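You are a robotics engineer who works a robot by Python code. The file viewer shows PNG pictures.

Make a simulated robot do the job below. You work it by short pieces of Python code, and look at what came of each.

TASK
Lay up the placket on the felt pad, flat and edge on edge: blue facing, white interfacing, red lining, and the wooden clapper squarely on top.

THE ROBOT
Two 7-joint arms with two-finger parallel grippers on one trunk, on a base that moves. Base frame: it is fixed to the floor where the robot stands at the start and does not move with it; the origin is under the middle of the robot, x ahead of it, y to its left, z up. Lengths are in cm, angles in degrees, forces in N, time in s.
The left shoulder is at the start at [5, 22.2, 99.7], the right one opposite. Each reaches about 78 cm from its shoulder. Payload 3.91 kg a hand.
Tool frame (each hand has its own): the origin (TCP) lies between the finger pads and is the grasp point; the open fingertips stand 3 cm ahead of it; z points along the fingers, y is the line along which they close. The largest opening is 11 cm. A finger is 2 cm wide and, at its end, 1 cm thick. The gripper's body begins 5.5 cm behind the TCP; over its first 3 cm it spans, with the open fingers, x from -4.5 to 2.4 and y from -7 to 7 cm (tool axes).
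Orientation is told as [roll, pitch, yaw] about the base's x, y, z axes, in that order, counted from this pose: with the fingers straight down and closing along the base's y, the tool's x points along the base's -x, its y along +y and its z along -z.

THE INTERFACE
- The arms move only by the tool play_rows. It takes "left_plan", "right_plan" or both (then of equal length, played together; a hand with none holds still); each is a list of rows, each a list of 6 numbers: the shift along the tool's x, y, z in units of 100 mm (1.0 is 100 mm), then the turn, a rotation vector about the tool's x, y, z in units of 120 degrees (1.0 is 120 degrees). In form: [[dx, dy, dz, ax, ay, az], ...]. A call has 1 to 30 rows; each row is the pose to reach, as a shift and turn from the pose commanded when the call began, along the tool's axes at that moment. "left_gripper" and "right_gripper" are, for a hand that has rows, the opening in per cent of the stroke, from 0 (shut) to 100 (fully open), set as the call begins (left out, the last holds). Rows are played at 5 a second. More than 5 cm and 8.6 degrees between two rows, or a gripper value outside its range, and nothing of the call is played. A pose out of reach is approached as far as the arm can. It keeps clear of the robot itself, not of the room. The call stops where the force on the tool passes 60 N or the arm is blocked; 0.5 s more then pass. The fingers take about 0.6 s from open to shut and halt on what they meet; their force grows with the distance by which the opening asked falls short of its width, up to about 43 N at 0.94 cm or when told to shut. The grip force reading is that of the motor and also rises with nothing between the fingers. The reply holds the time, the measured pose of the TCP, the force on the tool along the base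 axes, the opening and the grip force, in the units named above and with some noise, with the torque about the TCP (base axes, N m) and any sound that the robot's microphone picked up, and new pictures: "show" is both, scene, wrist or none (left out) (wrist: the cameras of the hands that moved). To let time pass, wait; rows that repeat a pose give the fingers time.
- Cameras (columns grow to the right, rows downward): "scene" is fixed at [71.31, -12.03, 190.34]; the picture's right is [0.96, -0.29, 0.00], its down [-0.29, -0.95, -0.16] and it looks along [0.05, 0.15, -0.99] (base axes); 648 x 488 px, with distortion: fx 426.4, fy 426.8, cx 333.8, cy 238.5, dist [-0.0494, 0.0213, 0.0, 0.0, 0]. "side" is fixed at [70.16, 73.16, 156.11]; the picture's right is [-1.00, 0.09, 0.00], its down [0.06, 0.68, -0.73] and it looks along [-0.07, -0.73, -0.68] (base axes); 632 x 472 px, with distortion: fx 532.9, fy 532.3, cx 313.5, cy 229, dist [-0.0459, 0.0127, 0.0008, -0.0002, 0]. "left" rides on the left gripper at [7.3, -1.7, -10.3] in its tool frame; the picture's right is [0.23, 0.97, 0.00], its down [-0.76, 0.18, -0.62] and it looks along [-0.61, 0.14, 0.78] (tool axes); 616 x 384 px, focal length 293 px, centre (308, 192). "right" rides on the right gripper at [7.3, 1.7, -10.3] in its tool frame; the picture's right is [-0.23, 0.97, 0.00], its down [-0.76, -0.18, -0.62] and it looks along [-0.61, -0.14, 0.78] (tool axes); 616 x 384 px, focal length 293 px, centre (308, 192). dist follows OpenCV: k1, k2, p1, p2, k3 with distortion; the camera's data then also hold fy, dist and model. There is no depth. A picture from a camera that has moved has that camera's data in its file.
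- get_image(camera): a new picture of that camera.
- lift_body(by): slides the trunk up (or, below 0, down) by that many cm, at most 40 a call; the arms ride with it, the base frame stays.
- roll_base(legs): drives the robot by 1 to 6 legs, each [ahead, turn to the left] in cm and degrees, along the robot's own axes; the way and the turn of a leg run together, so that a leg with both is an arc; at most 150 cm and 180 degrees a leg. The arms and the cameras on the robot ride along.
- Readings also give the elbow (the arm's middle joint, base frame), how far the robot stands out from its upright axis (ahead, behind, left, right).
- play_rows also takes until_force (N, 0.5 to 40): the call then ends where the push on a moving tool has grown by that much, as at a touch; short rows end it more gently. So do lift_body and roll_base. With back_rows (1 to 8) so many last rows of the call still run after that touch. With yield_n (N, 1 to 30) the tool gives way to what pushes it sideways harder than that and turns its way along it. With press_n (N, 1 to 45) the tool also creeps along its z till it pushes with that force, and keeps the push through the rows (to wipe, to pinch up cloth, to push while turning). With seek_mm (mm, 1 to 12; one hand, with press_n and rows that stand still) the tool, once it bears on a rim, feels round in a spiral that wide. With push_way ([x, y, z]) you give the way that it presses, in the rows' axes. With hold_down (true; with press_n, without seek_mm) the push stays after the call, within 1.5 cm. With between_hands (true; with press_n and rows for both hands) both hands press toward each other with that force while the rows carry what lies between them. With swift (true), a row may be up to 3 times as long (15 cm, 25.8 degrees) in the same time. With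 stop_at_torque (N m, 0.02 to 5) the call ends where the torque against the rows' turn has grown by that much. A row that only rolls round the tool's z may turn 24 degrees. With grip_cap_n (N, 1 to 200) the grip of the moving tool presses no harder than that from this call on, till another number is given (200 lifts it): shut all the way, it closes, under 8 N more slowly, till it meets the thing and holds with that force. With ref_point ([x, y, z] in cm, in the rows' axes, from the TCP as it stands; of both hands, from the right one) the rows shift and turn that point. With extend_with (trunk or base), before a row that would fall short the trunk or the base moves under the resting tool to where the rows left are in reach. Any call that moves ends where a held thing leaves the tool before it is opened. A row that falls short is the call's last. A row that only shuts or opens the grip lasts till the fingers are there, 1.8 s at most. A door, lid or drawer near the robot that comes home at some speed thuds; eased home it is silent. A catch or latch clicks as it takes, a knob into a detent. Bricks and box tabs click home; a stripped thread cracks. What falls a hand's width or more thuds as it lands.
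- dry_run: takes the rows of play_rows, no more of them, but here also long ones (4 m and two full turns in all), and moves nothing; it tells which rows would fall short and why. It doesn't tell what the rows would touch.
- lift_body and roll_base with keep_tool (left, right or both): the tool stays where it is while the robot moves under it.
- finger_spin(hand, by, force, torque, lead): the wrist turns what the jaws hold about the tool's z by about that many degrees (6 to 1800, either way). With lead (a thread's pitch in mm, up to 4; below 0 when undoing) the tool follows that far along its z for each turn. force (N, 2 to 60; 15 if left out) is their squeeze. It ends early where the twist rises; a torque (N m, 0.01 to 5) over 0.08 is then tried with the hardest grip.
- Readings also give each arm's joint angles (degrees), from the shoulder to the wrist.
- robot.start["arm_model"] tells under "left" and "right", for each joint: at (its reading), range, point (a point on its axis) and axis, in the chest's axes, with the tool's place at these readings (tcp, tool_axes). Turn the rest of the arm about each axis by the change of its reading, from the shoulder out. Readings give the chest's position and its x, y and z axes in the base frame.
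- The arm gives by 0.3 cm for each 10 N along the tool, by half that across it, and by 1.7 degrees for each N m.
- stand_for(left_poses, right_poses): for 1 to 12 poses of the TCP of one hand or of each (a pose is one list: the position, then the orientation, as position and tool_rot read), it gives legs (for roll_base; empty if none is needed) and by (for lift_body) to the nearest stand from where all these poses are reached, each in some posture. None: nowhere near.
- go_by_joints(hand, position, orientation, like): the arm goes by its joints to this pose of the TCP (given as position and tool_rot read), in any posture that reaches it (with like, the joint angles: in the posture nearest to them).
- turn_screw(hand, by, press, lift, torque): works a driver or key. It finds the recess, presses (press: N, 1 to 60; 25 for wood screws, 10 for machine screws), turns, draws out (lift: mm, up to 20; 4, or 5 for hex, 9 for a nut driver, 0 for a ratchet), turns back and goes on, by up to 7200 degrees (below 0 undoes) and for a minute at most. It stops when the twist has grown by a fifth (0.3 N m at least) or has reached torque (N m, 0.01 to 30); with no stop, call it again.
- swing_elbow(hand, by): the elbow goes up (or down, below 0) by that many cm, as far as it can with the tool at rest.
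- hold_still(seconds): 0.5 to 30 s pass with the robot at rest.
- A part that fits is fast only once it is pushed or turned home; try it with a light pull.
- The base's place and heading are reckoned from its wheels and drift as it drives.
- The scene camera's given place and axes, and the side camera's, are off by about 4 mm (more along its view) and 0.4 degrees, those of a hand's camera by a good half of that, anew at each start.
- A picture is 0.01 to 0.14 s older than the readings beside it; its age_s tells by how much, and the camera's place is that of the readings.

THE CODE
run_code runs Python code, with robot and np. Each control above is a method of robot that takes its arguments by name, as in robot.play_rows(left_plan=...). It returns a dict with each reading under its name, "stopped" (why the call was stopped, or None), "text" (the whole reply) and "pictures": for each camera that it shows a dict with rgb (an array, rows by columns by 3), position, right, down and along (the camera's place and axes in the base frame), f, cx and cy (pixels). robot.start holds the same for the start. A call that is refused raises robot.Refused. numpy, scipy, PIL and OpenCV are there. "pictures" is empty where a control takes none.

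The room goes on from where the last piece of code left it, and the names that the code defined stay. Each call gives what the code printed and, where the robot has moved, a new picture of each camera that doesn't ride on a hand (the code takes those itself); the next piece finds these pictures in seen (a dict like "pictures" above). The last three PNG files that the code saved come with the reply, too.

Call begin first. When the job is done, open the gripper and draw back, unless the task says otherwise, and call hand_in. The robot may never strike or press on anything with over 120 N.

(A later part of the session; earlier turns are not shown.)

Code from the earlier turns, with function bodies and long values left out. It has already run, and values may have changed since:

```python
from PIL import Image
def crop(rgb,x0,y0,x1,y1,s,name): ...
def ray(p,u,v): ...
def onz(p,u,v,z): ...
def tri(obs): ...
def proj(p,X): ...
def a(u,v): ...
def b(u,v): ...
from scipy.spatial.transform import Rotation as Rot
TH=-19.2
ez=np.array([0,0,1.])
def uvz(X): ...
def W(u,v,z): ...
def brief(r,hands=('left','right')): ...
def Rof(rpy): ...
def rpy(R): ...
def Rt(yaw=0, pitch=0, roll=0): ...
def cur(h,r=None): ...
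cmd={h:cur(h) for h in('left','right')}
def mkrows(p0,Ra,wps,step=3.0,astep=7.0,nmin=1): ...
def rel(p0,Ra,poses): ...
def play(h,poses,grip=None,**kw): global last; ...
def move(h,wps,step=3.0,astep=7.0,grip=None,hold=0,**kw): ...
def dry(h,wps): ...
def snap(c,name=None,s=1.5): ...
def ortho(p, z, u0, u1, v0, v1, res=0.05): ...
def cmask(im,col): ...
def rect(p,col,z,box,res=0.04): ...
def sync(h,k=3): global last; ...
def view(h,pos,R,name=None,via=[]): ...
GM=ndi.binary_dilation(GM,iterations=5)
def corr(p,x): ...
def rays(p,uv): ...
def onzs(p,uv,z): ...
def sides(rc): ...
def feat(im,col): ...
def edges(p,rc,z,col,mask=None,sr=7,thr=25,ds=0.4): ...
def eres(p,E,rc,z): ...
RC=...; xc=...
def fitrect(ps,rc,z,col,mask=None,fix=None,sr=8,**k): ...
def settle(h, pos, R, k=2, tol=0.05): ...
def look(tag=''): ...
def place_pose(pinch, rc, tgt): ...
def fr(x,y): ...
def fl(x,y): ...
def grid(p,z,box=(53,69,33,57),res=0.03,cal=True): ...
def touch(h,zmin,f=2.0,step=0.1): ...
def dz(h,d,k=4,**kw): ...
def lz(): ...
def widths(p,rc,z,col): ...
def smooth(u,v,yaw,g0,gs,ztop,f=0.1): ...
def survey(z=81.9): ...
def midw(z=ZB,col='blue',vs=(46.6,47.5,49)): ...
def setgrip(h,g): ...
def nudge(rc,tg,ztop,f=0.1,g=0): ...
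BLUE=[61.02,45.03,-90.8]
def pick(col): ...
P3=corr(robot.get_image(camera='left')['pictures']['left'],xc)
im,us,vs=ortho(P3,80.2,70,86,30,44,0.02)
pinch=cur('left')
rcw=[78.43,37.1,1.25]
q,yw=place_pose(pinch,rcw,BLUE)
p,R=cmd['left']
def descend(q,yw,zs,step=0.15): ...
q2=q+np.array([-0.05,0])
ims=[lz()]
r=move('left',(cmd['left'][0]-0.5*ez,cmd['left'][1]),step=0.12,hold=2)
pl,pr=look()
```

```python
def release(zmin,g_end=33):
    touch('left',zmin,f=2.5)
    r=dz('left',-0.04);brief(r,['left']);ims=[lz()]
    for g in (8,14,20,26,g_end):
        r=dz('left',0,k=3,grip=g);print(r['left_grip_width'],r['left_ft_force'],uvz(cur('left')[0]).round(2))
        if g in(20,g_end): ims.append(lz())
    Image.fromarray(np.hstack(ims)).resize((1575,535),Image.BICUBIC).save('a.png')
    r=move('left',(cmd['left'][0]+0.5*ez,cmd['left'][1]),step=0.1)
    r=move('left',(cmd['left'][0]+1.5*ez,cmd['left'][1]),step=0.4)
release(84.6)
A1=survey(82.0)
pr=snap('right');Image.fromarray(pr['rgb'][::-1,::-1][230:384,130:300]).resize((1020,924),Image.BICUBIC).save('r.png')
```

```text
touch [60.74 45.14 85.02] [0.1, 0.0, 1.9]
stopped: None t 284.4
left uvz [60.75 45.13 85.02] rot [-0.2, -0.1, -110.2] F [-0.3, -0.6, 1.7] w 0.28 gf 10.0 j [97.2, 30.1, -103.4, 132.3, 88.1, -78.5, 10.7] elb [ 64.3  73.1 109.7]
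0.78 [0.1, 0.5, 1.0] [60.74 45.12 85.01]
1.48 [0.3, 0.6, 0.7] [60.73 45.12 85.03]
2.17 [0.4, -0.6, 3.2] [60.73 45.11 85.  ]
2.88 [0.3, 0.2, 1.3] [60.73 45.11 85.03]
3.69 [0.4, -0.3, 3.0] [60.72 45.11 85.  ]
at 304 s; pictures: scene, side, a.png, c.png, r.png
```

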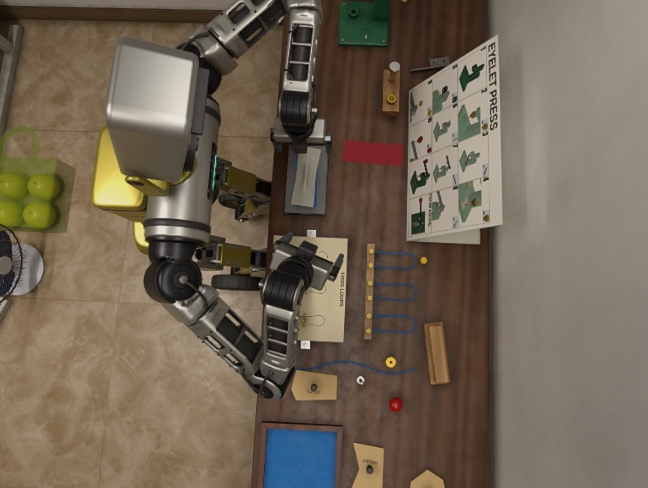

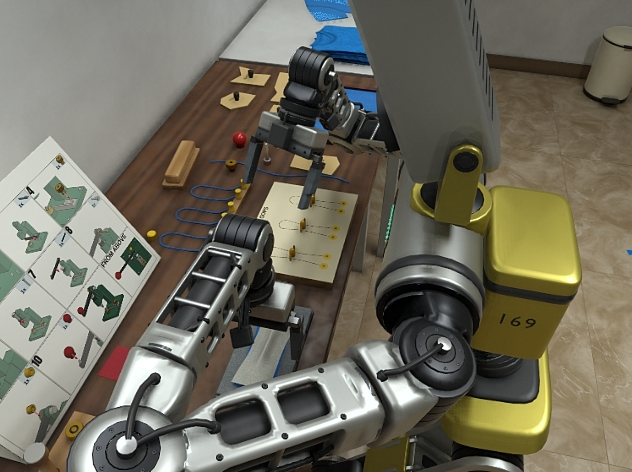

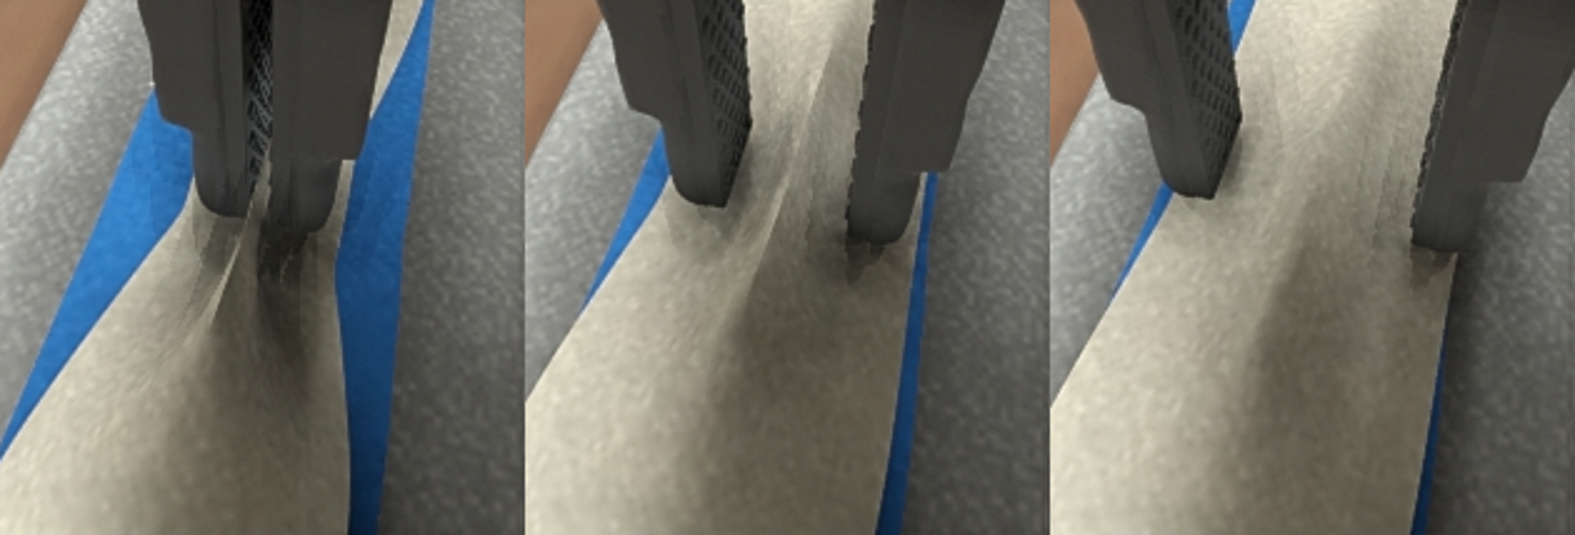

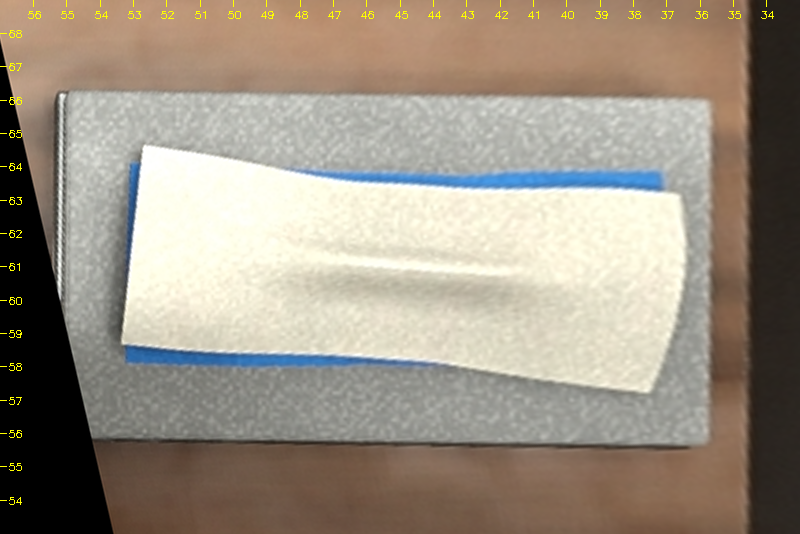

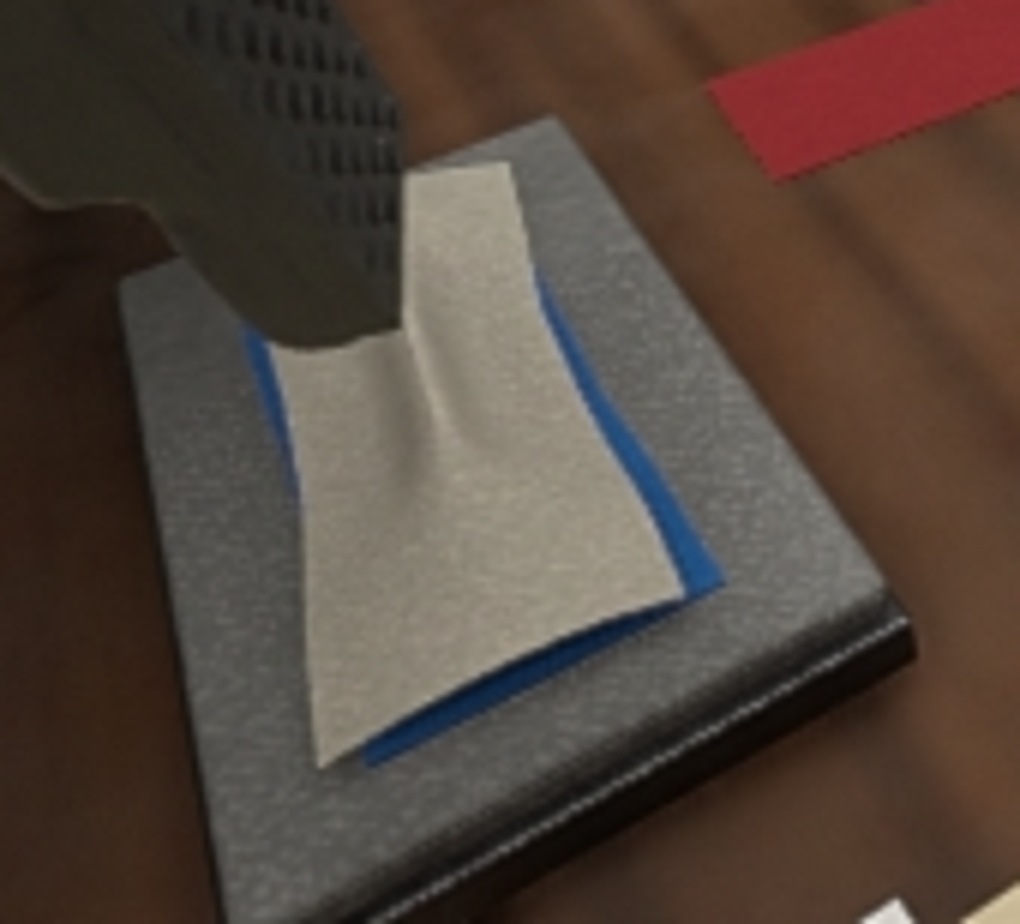

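```python
def press_at(u,v,yaw,ztop,g=0,f=0.06):
    move('left',[(W(u,v,ztop+3+5),Rt(yaw))],step=2)
    setgrip('left',g)
    move('left',[(W(u,v,ztop+3+2),Rt(yaw)),],step=1,hold=2)
    descend([u,v],yaw,[ztop+3+1.4],step=0.3)
    touch('left',ztop+3-0.5,f=2.5)
    r=dz('left',-f);brief(r,['left'])
def slide(du,dv,da):
    p,R=cmd['left'];R2=Rot.from_euler('z',da,degrees=True).as_matrix()@R
    r=move('left',(p+W(du,dv,0),R2),step=0.1,astep=0.4,hold=3);brief(r,['left'])
def up(d=1.5):
    move('left',(cmd['left'][0]+0.45*ez,cmd['left'][1]),step=0.15)
    move('left',(cmd['left'][0]+d*ez,cmd['left'][1]),step=0.4)
def lg(z=82.0):
    return grid(robot.get_image(camera='left')['pictures']['left'],z,box=(55,67,36,54))
press_at(60.72,45.25,-95,82.05)
g0=lg()
slide(0,0,2.2);g1=lg()
Image.fromarray(np.vstack([g0,g1])).save('a.png')
pr=snap('right');Image.fromarray(pr['rgb'][::-1,::-1][230:384,130:300]).resize((1020,924),Image.BICUBIC).save('r.png')
```

```text
grip 0.0
[60.74 45.14 86.48] [  0.1   0.1 -95. ] [-0.1, 0.7, 0.0]
touch [60.77 45.34 85.04] [-0.2, 0.2, 0.3]
stopped: None t 313.0
left uvz [60.78 45.34 85.02] rot [0.1, 0.1, -114.2] F [-0.5, -0.8, 2.4] w 0.0 gf 33.4 j [96.1, 30.3, -103.0, 132.3, 87.2, -79.2, 6.8] elb [ 64.4  73.3 109.4]
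stopped: None t 314.9
left uvz [60.77 45.28 85.05] rot [0.0, 0.1, -112.0] F [0.2, 0.4, -0.2] w 0.0 gf 33.2 j [96.0, 30.1, -102.8, 132.2, 87.3, -79.4, 9.0] elb [ 64.5  73.2 109.4]
at 315 s; pictures: scene, side, a.png, r.png
```

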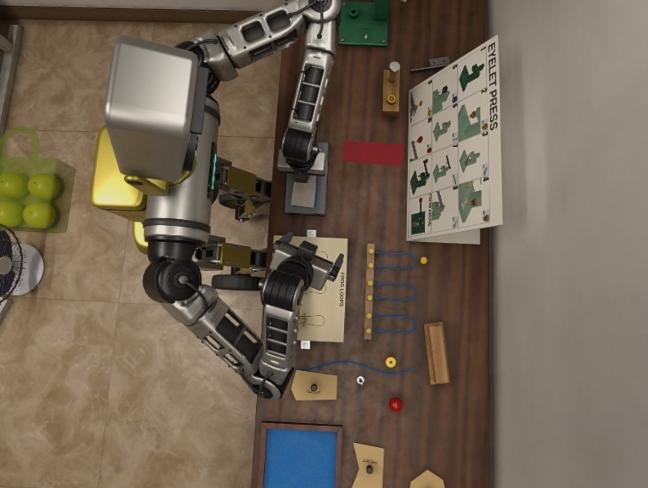

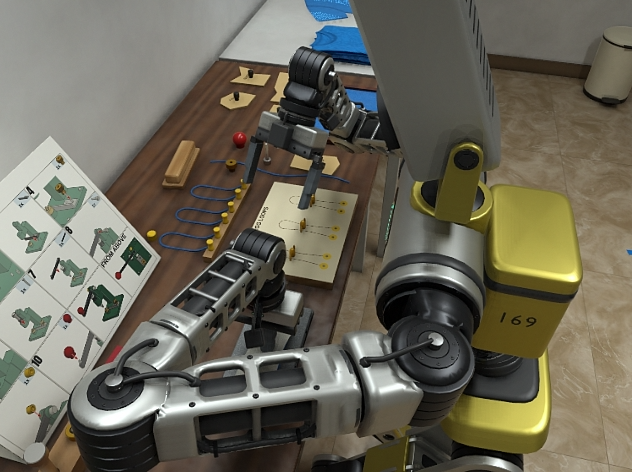

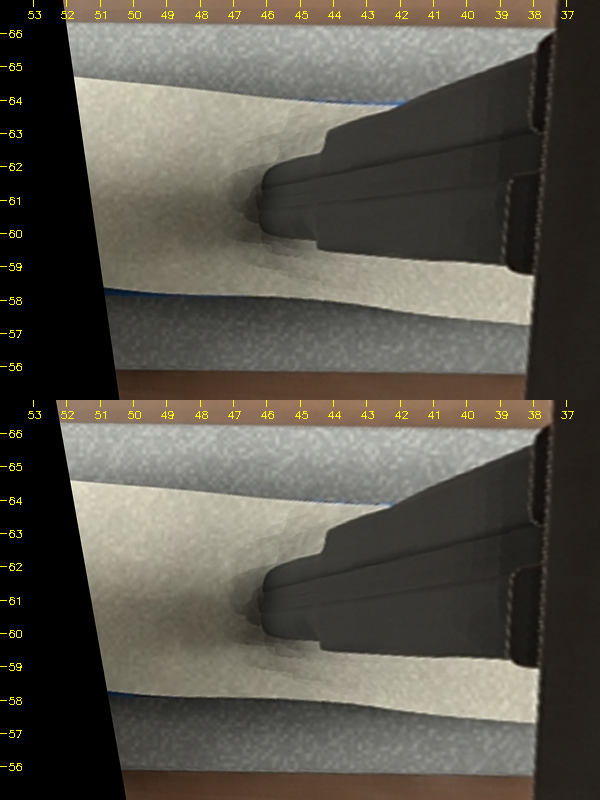

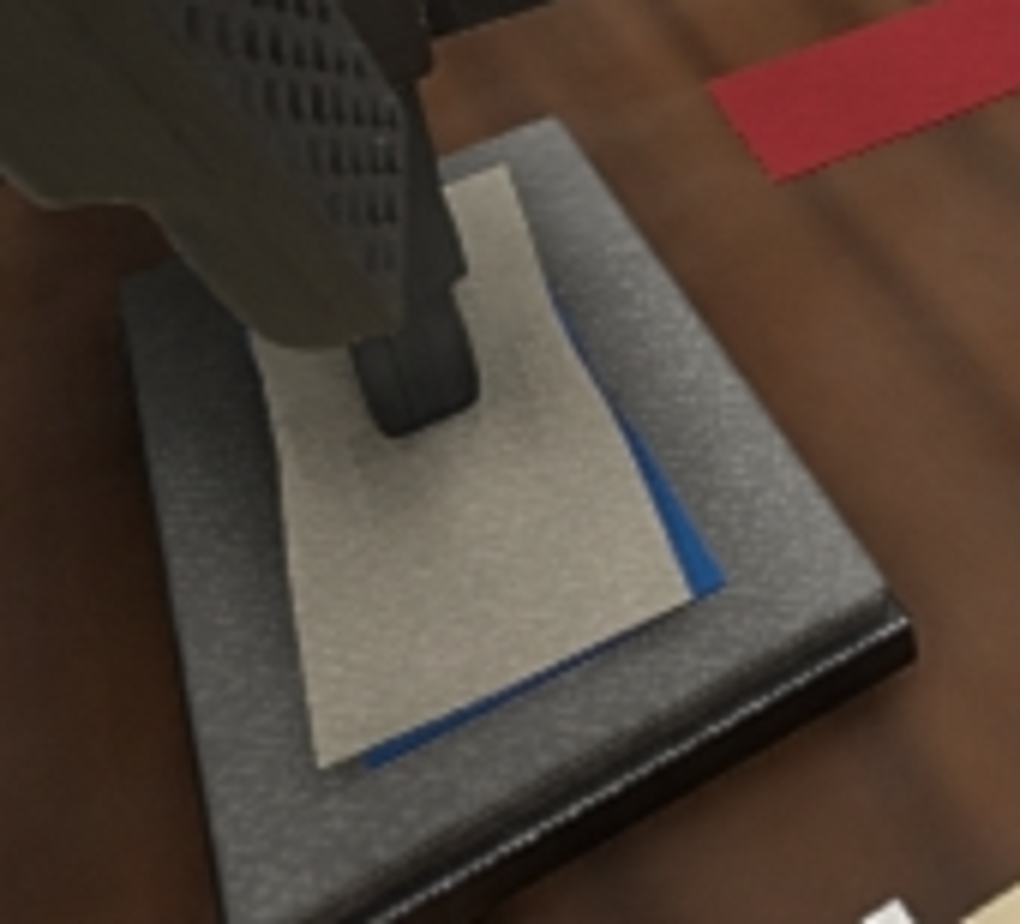

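```python
up()
move('left',[(W(60.8,45.1,90),Rt(-50))],step=2)
press_at(60.7,44.85,-4.7,82.05,g=68,f=0.08)
def lg2(z=82.0):
    return grid(robot.get_image(camera='left')['pictures']['left'],z,box=(55,67,34,56))
g0=lg2()
slide(0,0,2.2);g1=lg2()
Image.fromarray(np.vstack([g0,g1])).save('a.png')
pr=snap('right');Image.fromarray(pr['rgb'][::-1,::-1][230:384,130:300]).resize((1020,924),Image.BICUBIC).save('r.png')
```

```text
grip 7.47
[60.81 44.89 86.28] [-0.2  0.  -4.7] [-0.7, -0.1, -0.5]
touch [60.71 44.77 85.06] [-0.6, 1.0, 1.3]
stopped: None t 329.0
left uvz [60.71 44.77 85.04] rot [-0.1, 0.0, -23.9] F [-1.0, 0.1, 2.6] w 7.47 gf 0.1 j [99.1, 28.8, -105.4, 132.1, 88.5, -76.4, 97.7] elb [ 64.7  72.5 111.3]
stopped: None t 330.9
left uvz [60.78 44.92 85.07] rot [-0.1, -0.3, -21.8] F [0.6, -0.6, 3.4] w 7.47 gf 0.0 j [99.0, 28.9, -105.4, 132.1, 88.3, -76.5, 99.8] elb [ 64.6  72.7 110.6]
at 331 s; pictures: scene, side, a.png, r.png
```

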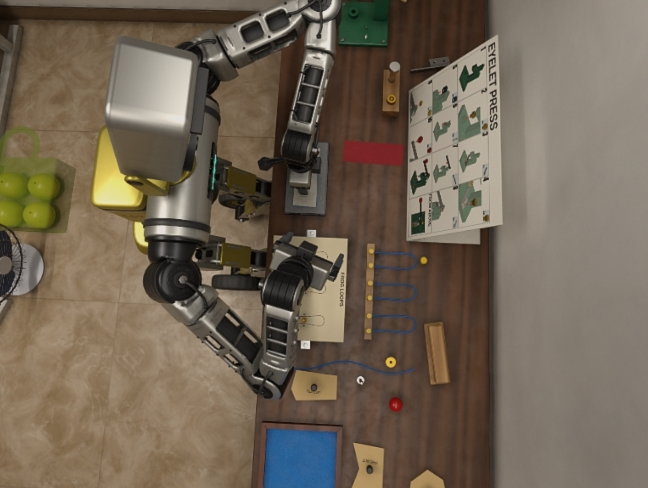

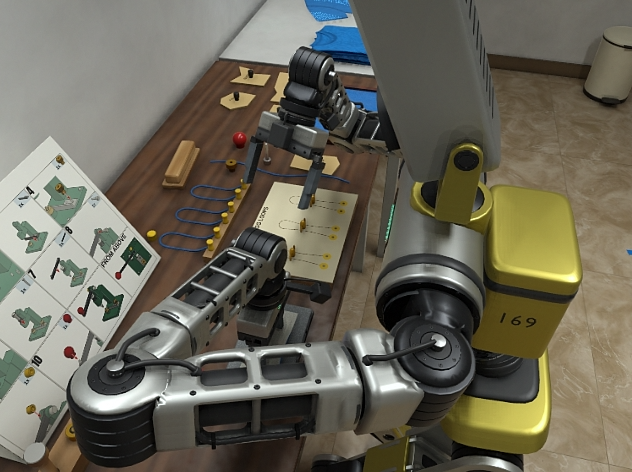

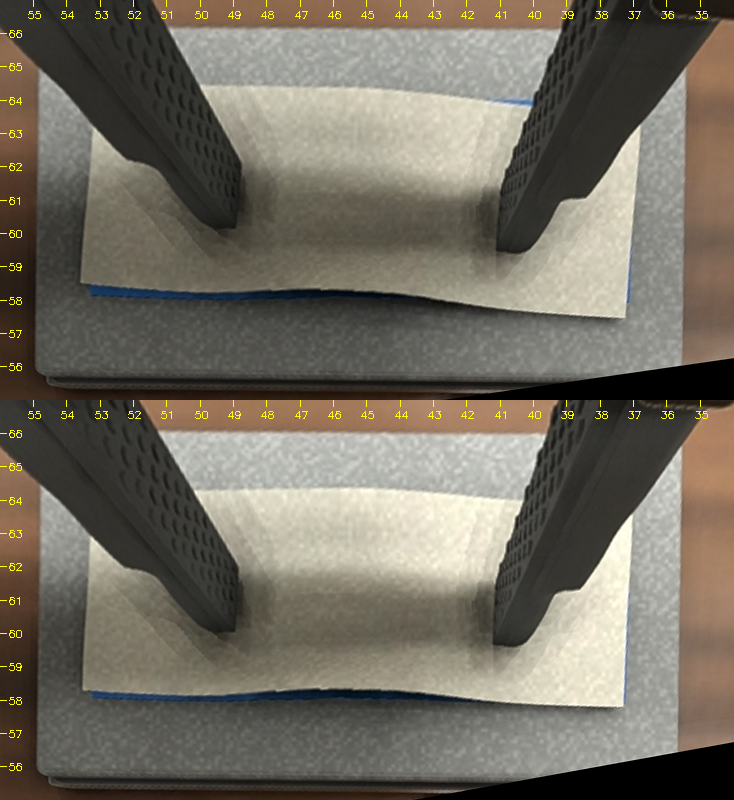

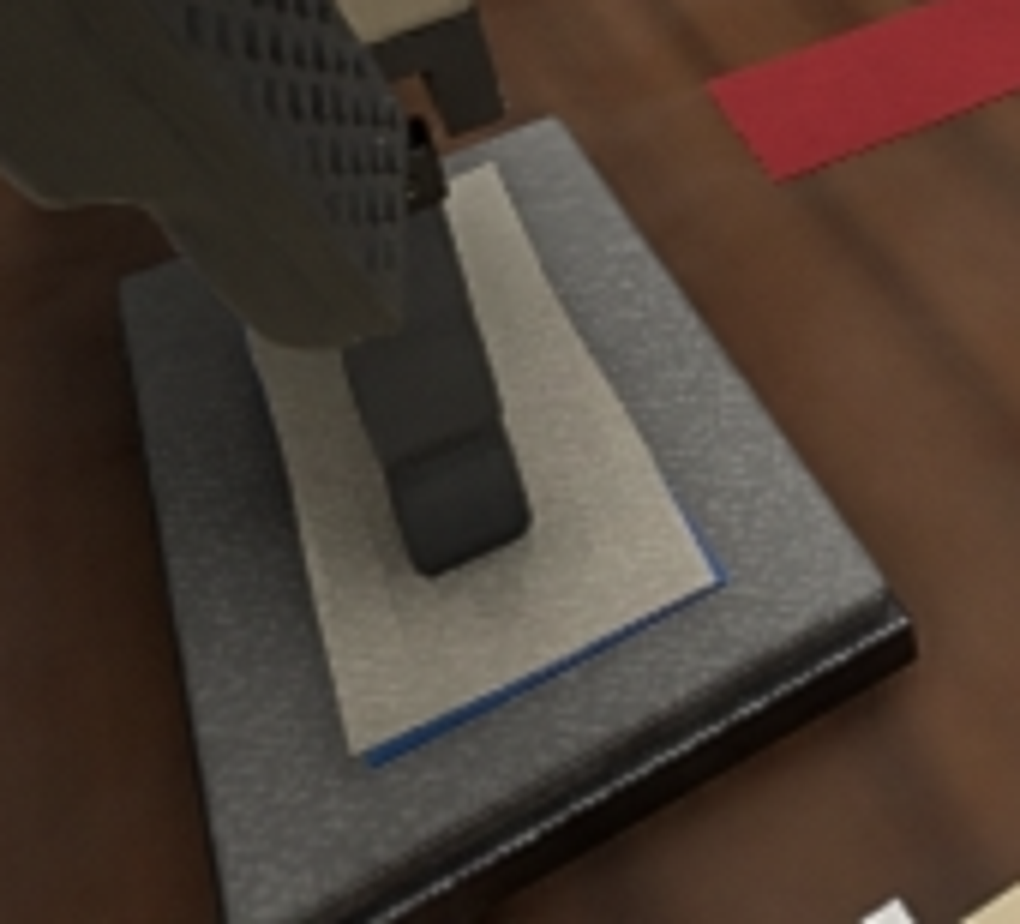

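```python
slide(0,-0.15,1.15);g1=lg2()
up()
move('left',[(W(60.8,45.1,90),Rt(0))],step=2,grip=100)
A2=view('left',W(59,45,91),Rt(0,12))
A1=survey(82.0)
Image.fromarray(np.vstack([grid(A1,82.0),grid(A2,82.0)])).save('c.png')
Image.fromarray(g1).save('a.png')
pr=snap('right');Image.fromarray(pr['rgb'][::-1,::-1][230:384,130:300]).resize((1020,924),Image.BICUBIC).save('r.png')
```

```text
stopped: None t 332.2
left uvz [60.76 44.93 84.97] rot [0.0, 0.0, -20.7] F [1.0, 2.4, 6.0] w 7.44 gf 0.2 j [98.9, 28.5, -105.3, 131.7, 88.6, -76.7, 100.8] elb [ 64.9  72.6 110.6]
at 341 s; pictures: scene, side, c.png, a.png, r.png
```

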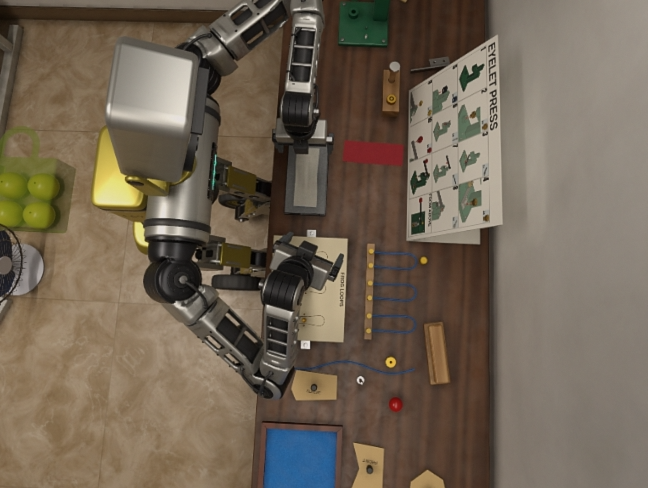

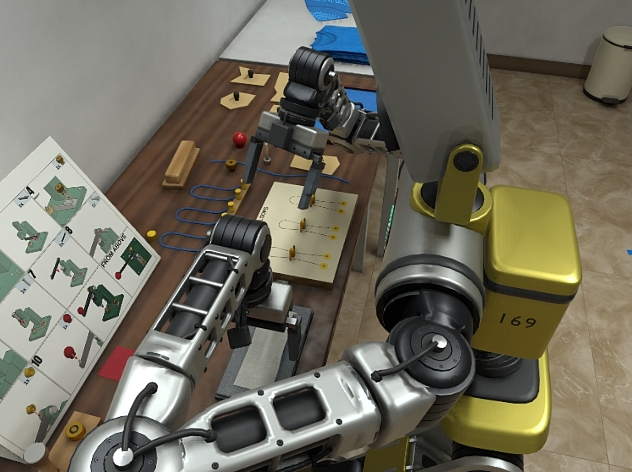

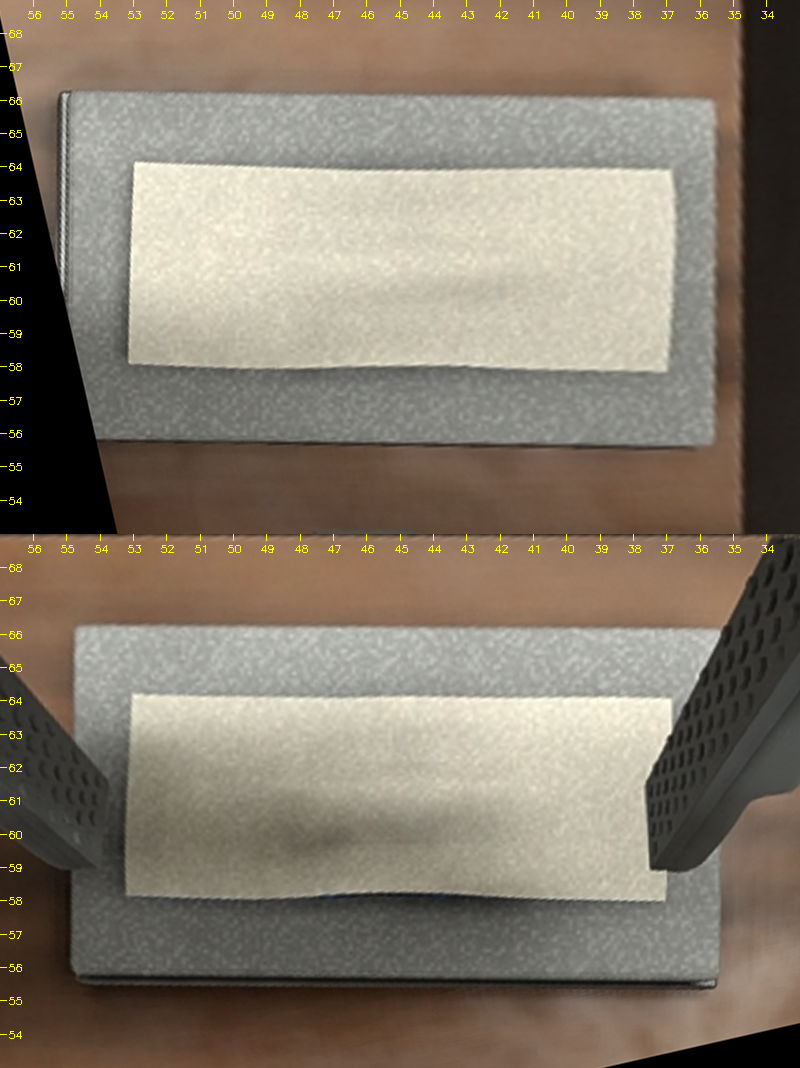

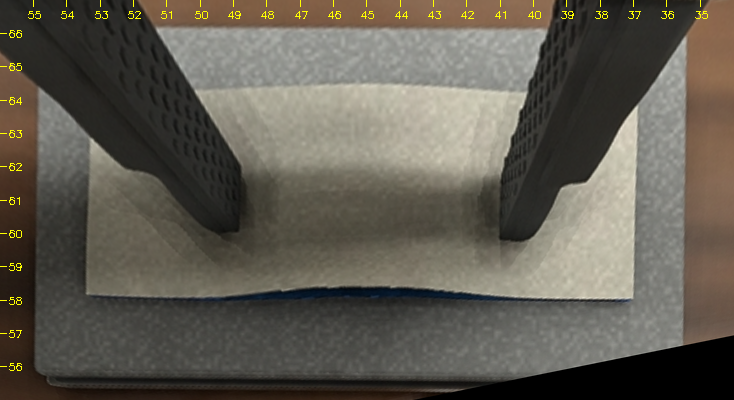

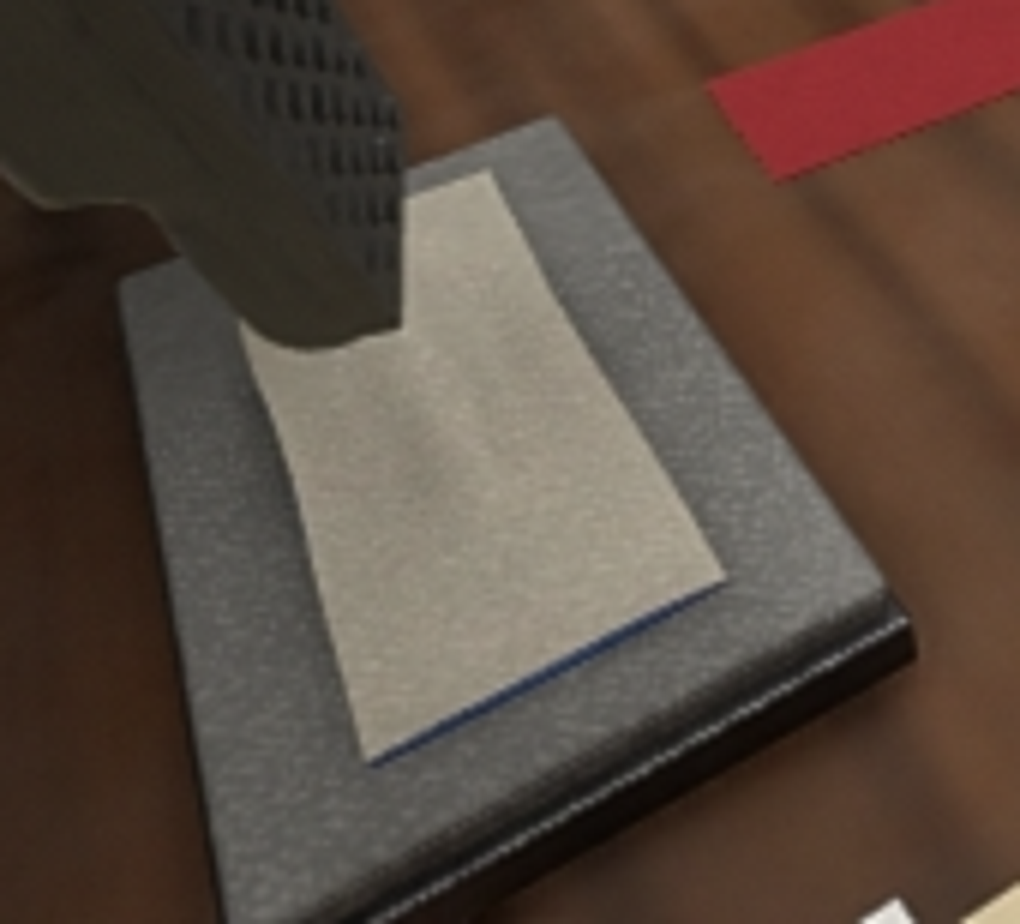

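```python
print(fitrect([corr(A1,xc)],[61,45.0,-90.8,16.1,6],82.0,'white',GM,sr=4),fitrect([corr(A2,xc)],[61,45.0,-90.8,16.1,6],82.0,'white',GM,sr=4))
r=pick('red')
if r['left_ft_force'][2]<3.5: r=dz('left',-0.1);brief(r,['left'])
P3=corr(robot.get_image(camera='left')['pictures']['left'],xc);pre=cur('left')
im,us,vs=ortho(P3,80.2,70,86,46,60,0.02);Image.fromarray(im).save('a.png')
r=dz('left',0,k=10,grip=0,grip_cap_n=10);brief(r,['left'])
pl,pr=look()
```

```text
(array([ 60.97,  44.96, -90.58,  16.29,   6.  ]), 0.03, [13, 13, 39, 39]) (array([ 61.12,  45.06, -90.14,  16.13,   6.02]), 0.022, [0, 5, 38, 37])
(array([78.52, 52.97, -2.87, 16.19,  6.05]), 0.02, [13, 13, 38, 38]) (array([78.56, 53.08, -2.64, 16.13,  6.07]), 0.013, [13, 0, 34, 31]) [78.4  52.97 87.09]
grip 3.56
stopped: None t 349.6
left uvz [78.34 53.   83.62] rot [-0.2, -0.2, -22.0] F [0.5, -0.6, 0.4] w 3.56 gf 0.0 j [91.3, 38.0, -100.0, 98.5, 89.6, -80.7, 57.6] elb [ 62.6  76.9 106.9]
touch [78.52 52.87 83.2 ] [0.5, 0.5, 0.3]
stopped: None t 352.8
left uvz [78.32 52.98 83.09] rot [-0.1, -0.2, -22.0] F [0.7, -1.2, 3.9] w 3.56 gf 0.1 j [91.0, 37.7, -101.2, 98.3, 89.2, -79.3, 57.7] elb [ 62.8  77.  107.6]
stopped: None t 357.0
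left uvz [78.35 53.   83.09] rot [-0.2, -0.1, -22.0] F [-0.1, 0.1, 3.5] w 0.23 gf 9.7 j [90.9, 37.8, -101.0, 98.2, 89.3, -79.3, 57.7] elb [ 62.8  77.  107.6]
at 357 s; pictures: scene, side, a.png, l.png, r.png
```

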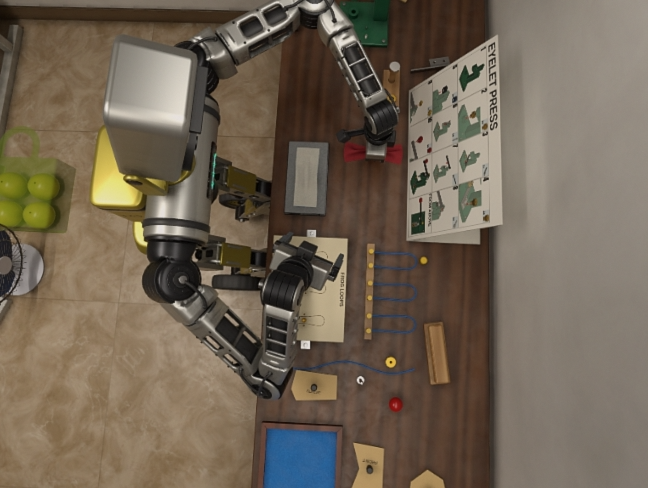

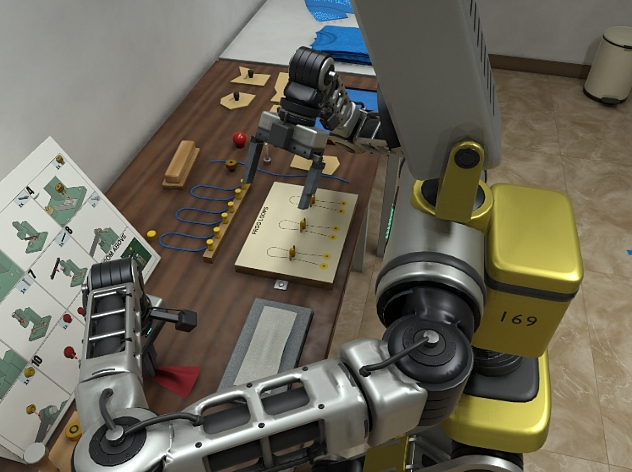

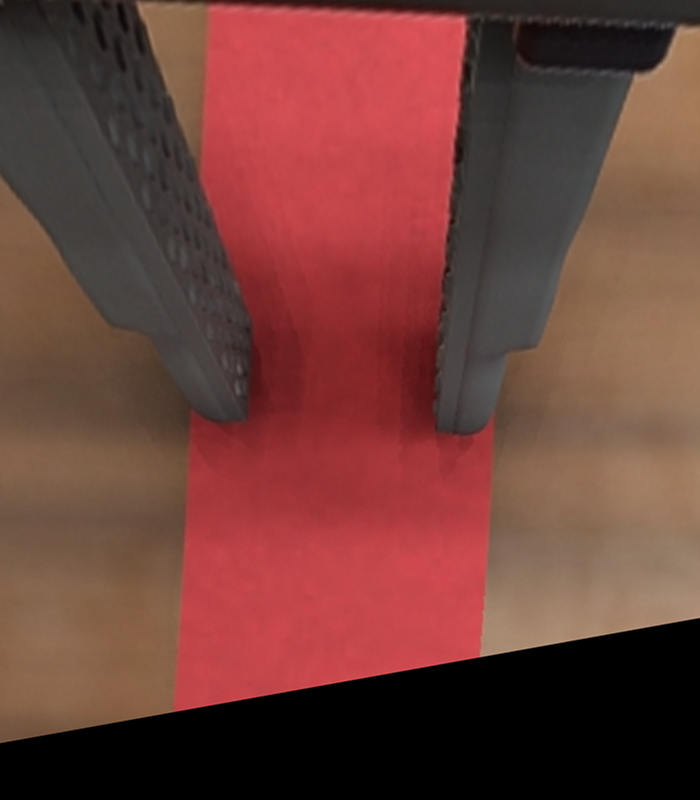

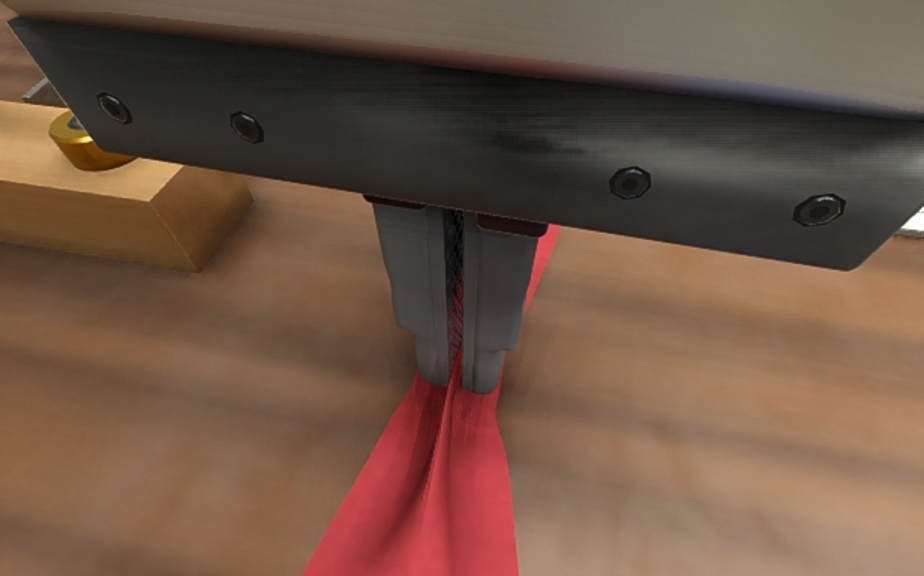

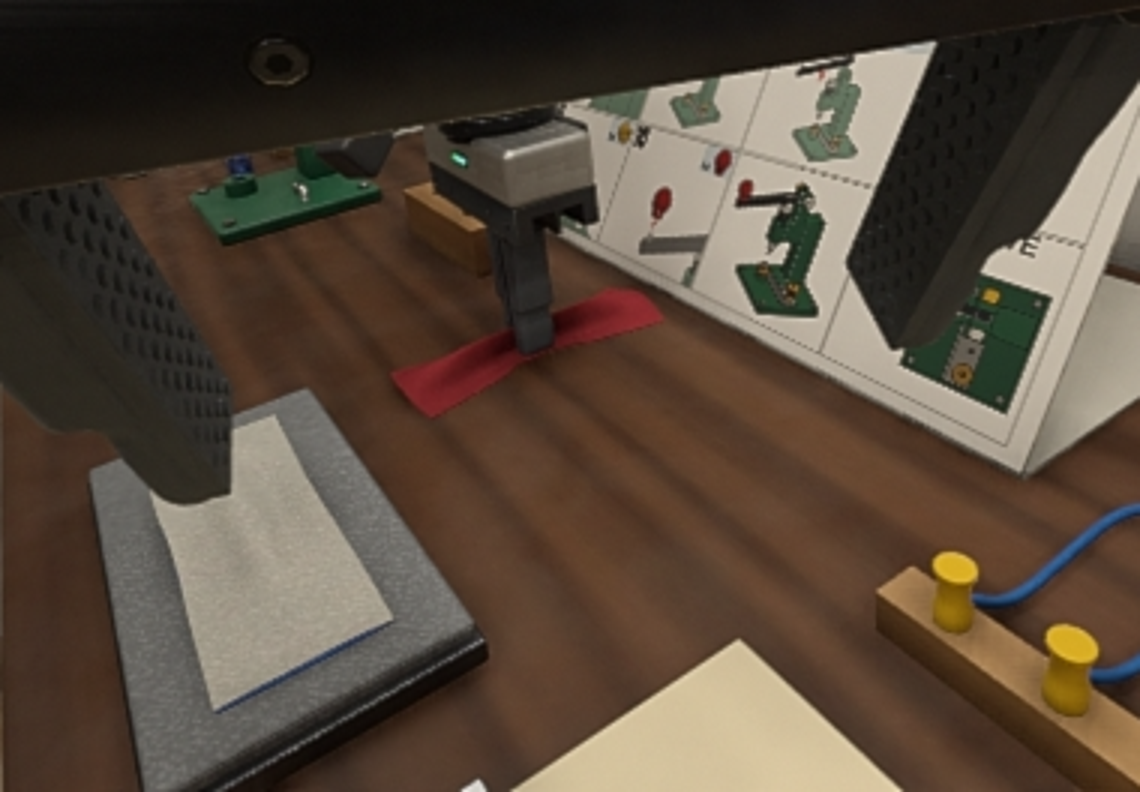

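```python
pinch=cur('left');rcr=[78.55,53.15,-2.7]
q,yw=place_pose(pinch,rcr,[61.0,45.03,-90.7]);print(q,yw)
p,R=cmd['left']
r=move('left',(p+6*ez,R),step=0.4,hold=3);brief(r,['left'])
pl,pr=look()
```

```text
[60.84688541 45.22806011] -90.8
stopped: None t 360.7
left uvz [78.5  53.01 88.94] rot [-0.2, 0.0, -22.0] F [-0.2, 0.2, -0.6] w 0.24 gf 9.9 j [96.0, 38.4, -96.9, 98.8, 94.2, -86.0, 57.2] elb [ 62.5  76.9 109.8]
at 361 s; pictures: scene, side, l.png, r.png
```

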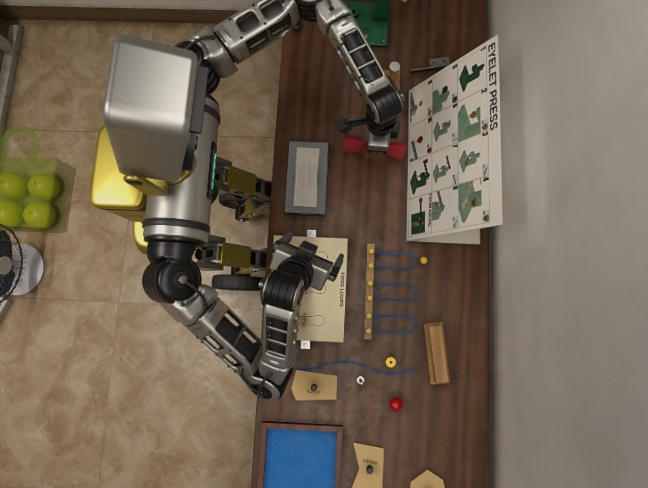

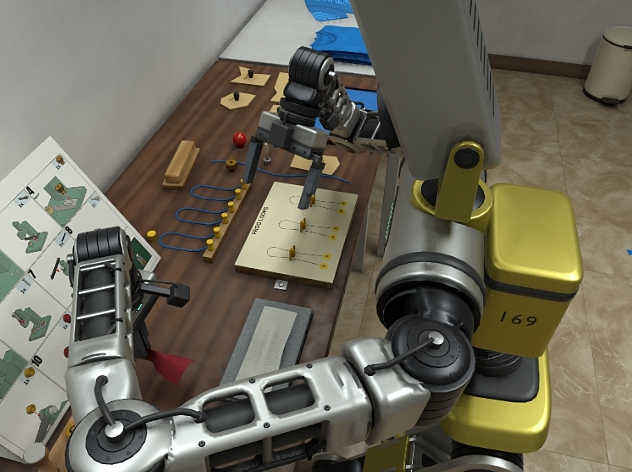

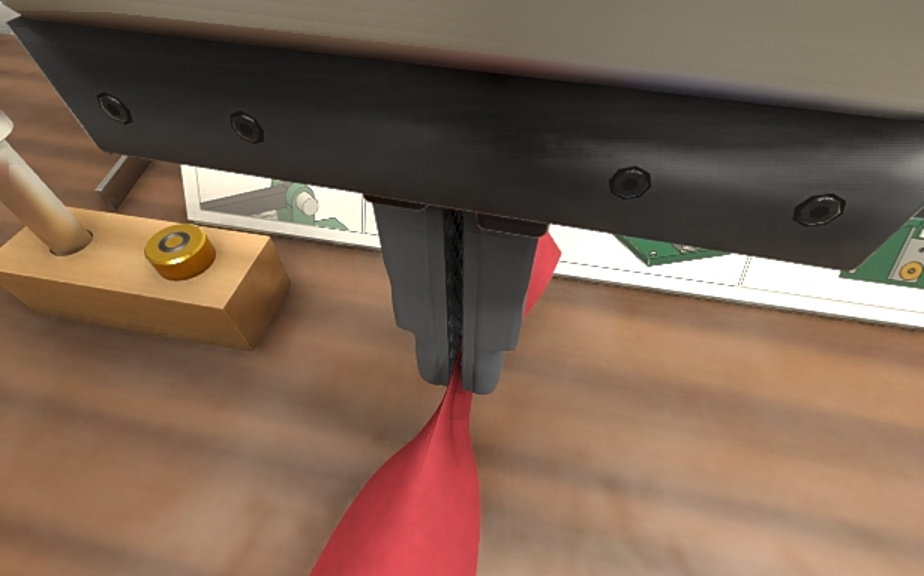

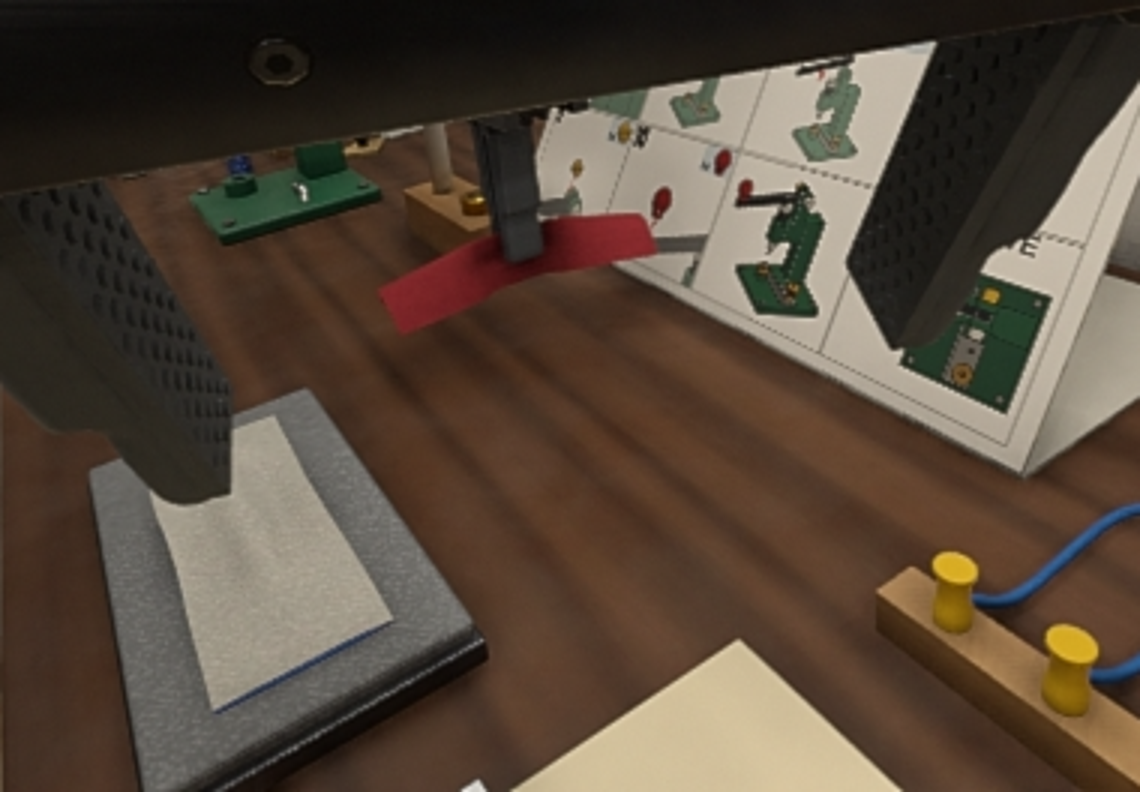

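```python
r=move('left',[(W(75,52,90),Rt(-6)),(W(*q,90),Rt(yw)),(W(*q,88.4),Rt(yw))],step=1.0,astep=3.5,hold=3);brief(r,['left'])
descend(q,yw,[88.1,87.7,87.2]);ims=[lz()]
descend(q,yw,[86.7]);ims.append(lz())
descend(q,yw,[86.3]);ims.append(lz())
Image.fromarray(np.hstack(ims)).resize((1575,535),Image.BICUBIC).save('a.png')
pl,pr=look()
```

```text
stopped: None t 368.4
left uvz [60.81 45.15 88.4 ] rot [-0.1, 0.2, -110.2] F [0.3, 0.2, 0.5] w 0.23 gf 10.5 j [96.0, 31.3, -94.0, 132.7, 93.2, -86.0, 10.0] elb [ 64.2  73.9 109.4]
[60.72 45.28 88.15] [ -0.1   0.2 -91. ] [0.1, 0.8, -0.4]
[60.87 45.21 87.72] [ -0.1   0.2 -91. ] [0.0, 0.8, 0.0]
[60.85 45.09 87.15] [ -0.1   0.2 -91. ] [1.1, 0.8, 0.4]
[60.94 45.51 86.69] [ -0.1   0.3 -91. ] [0.5, 0.2, 0.6]
[60.63 45.09 86.21] [ -0.1   0.2 -91. ] [-0.6, 0.4, 0.2]
at 375 s; pictures: scene, side, a.png, l.png, r.png
```

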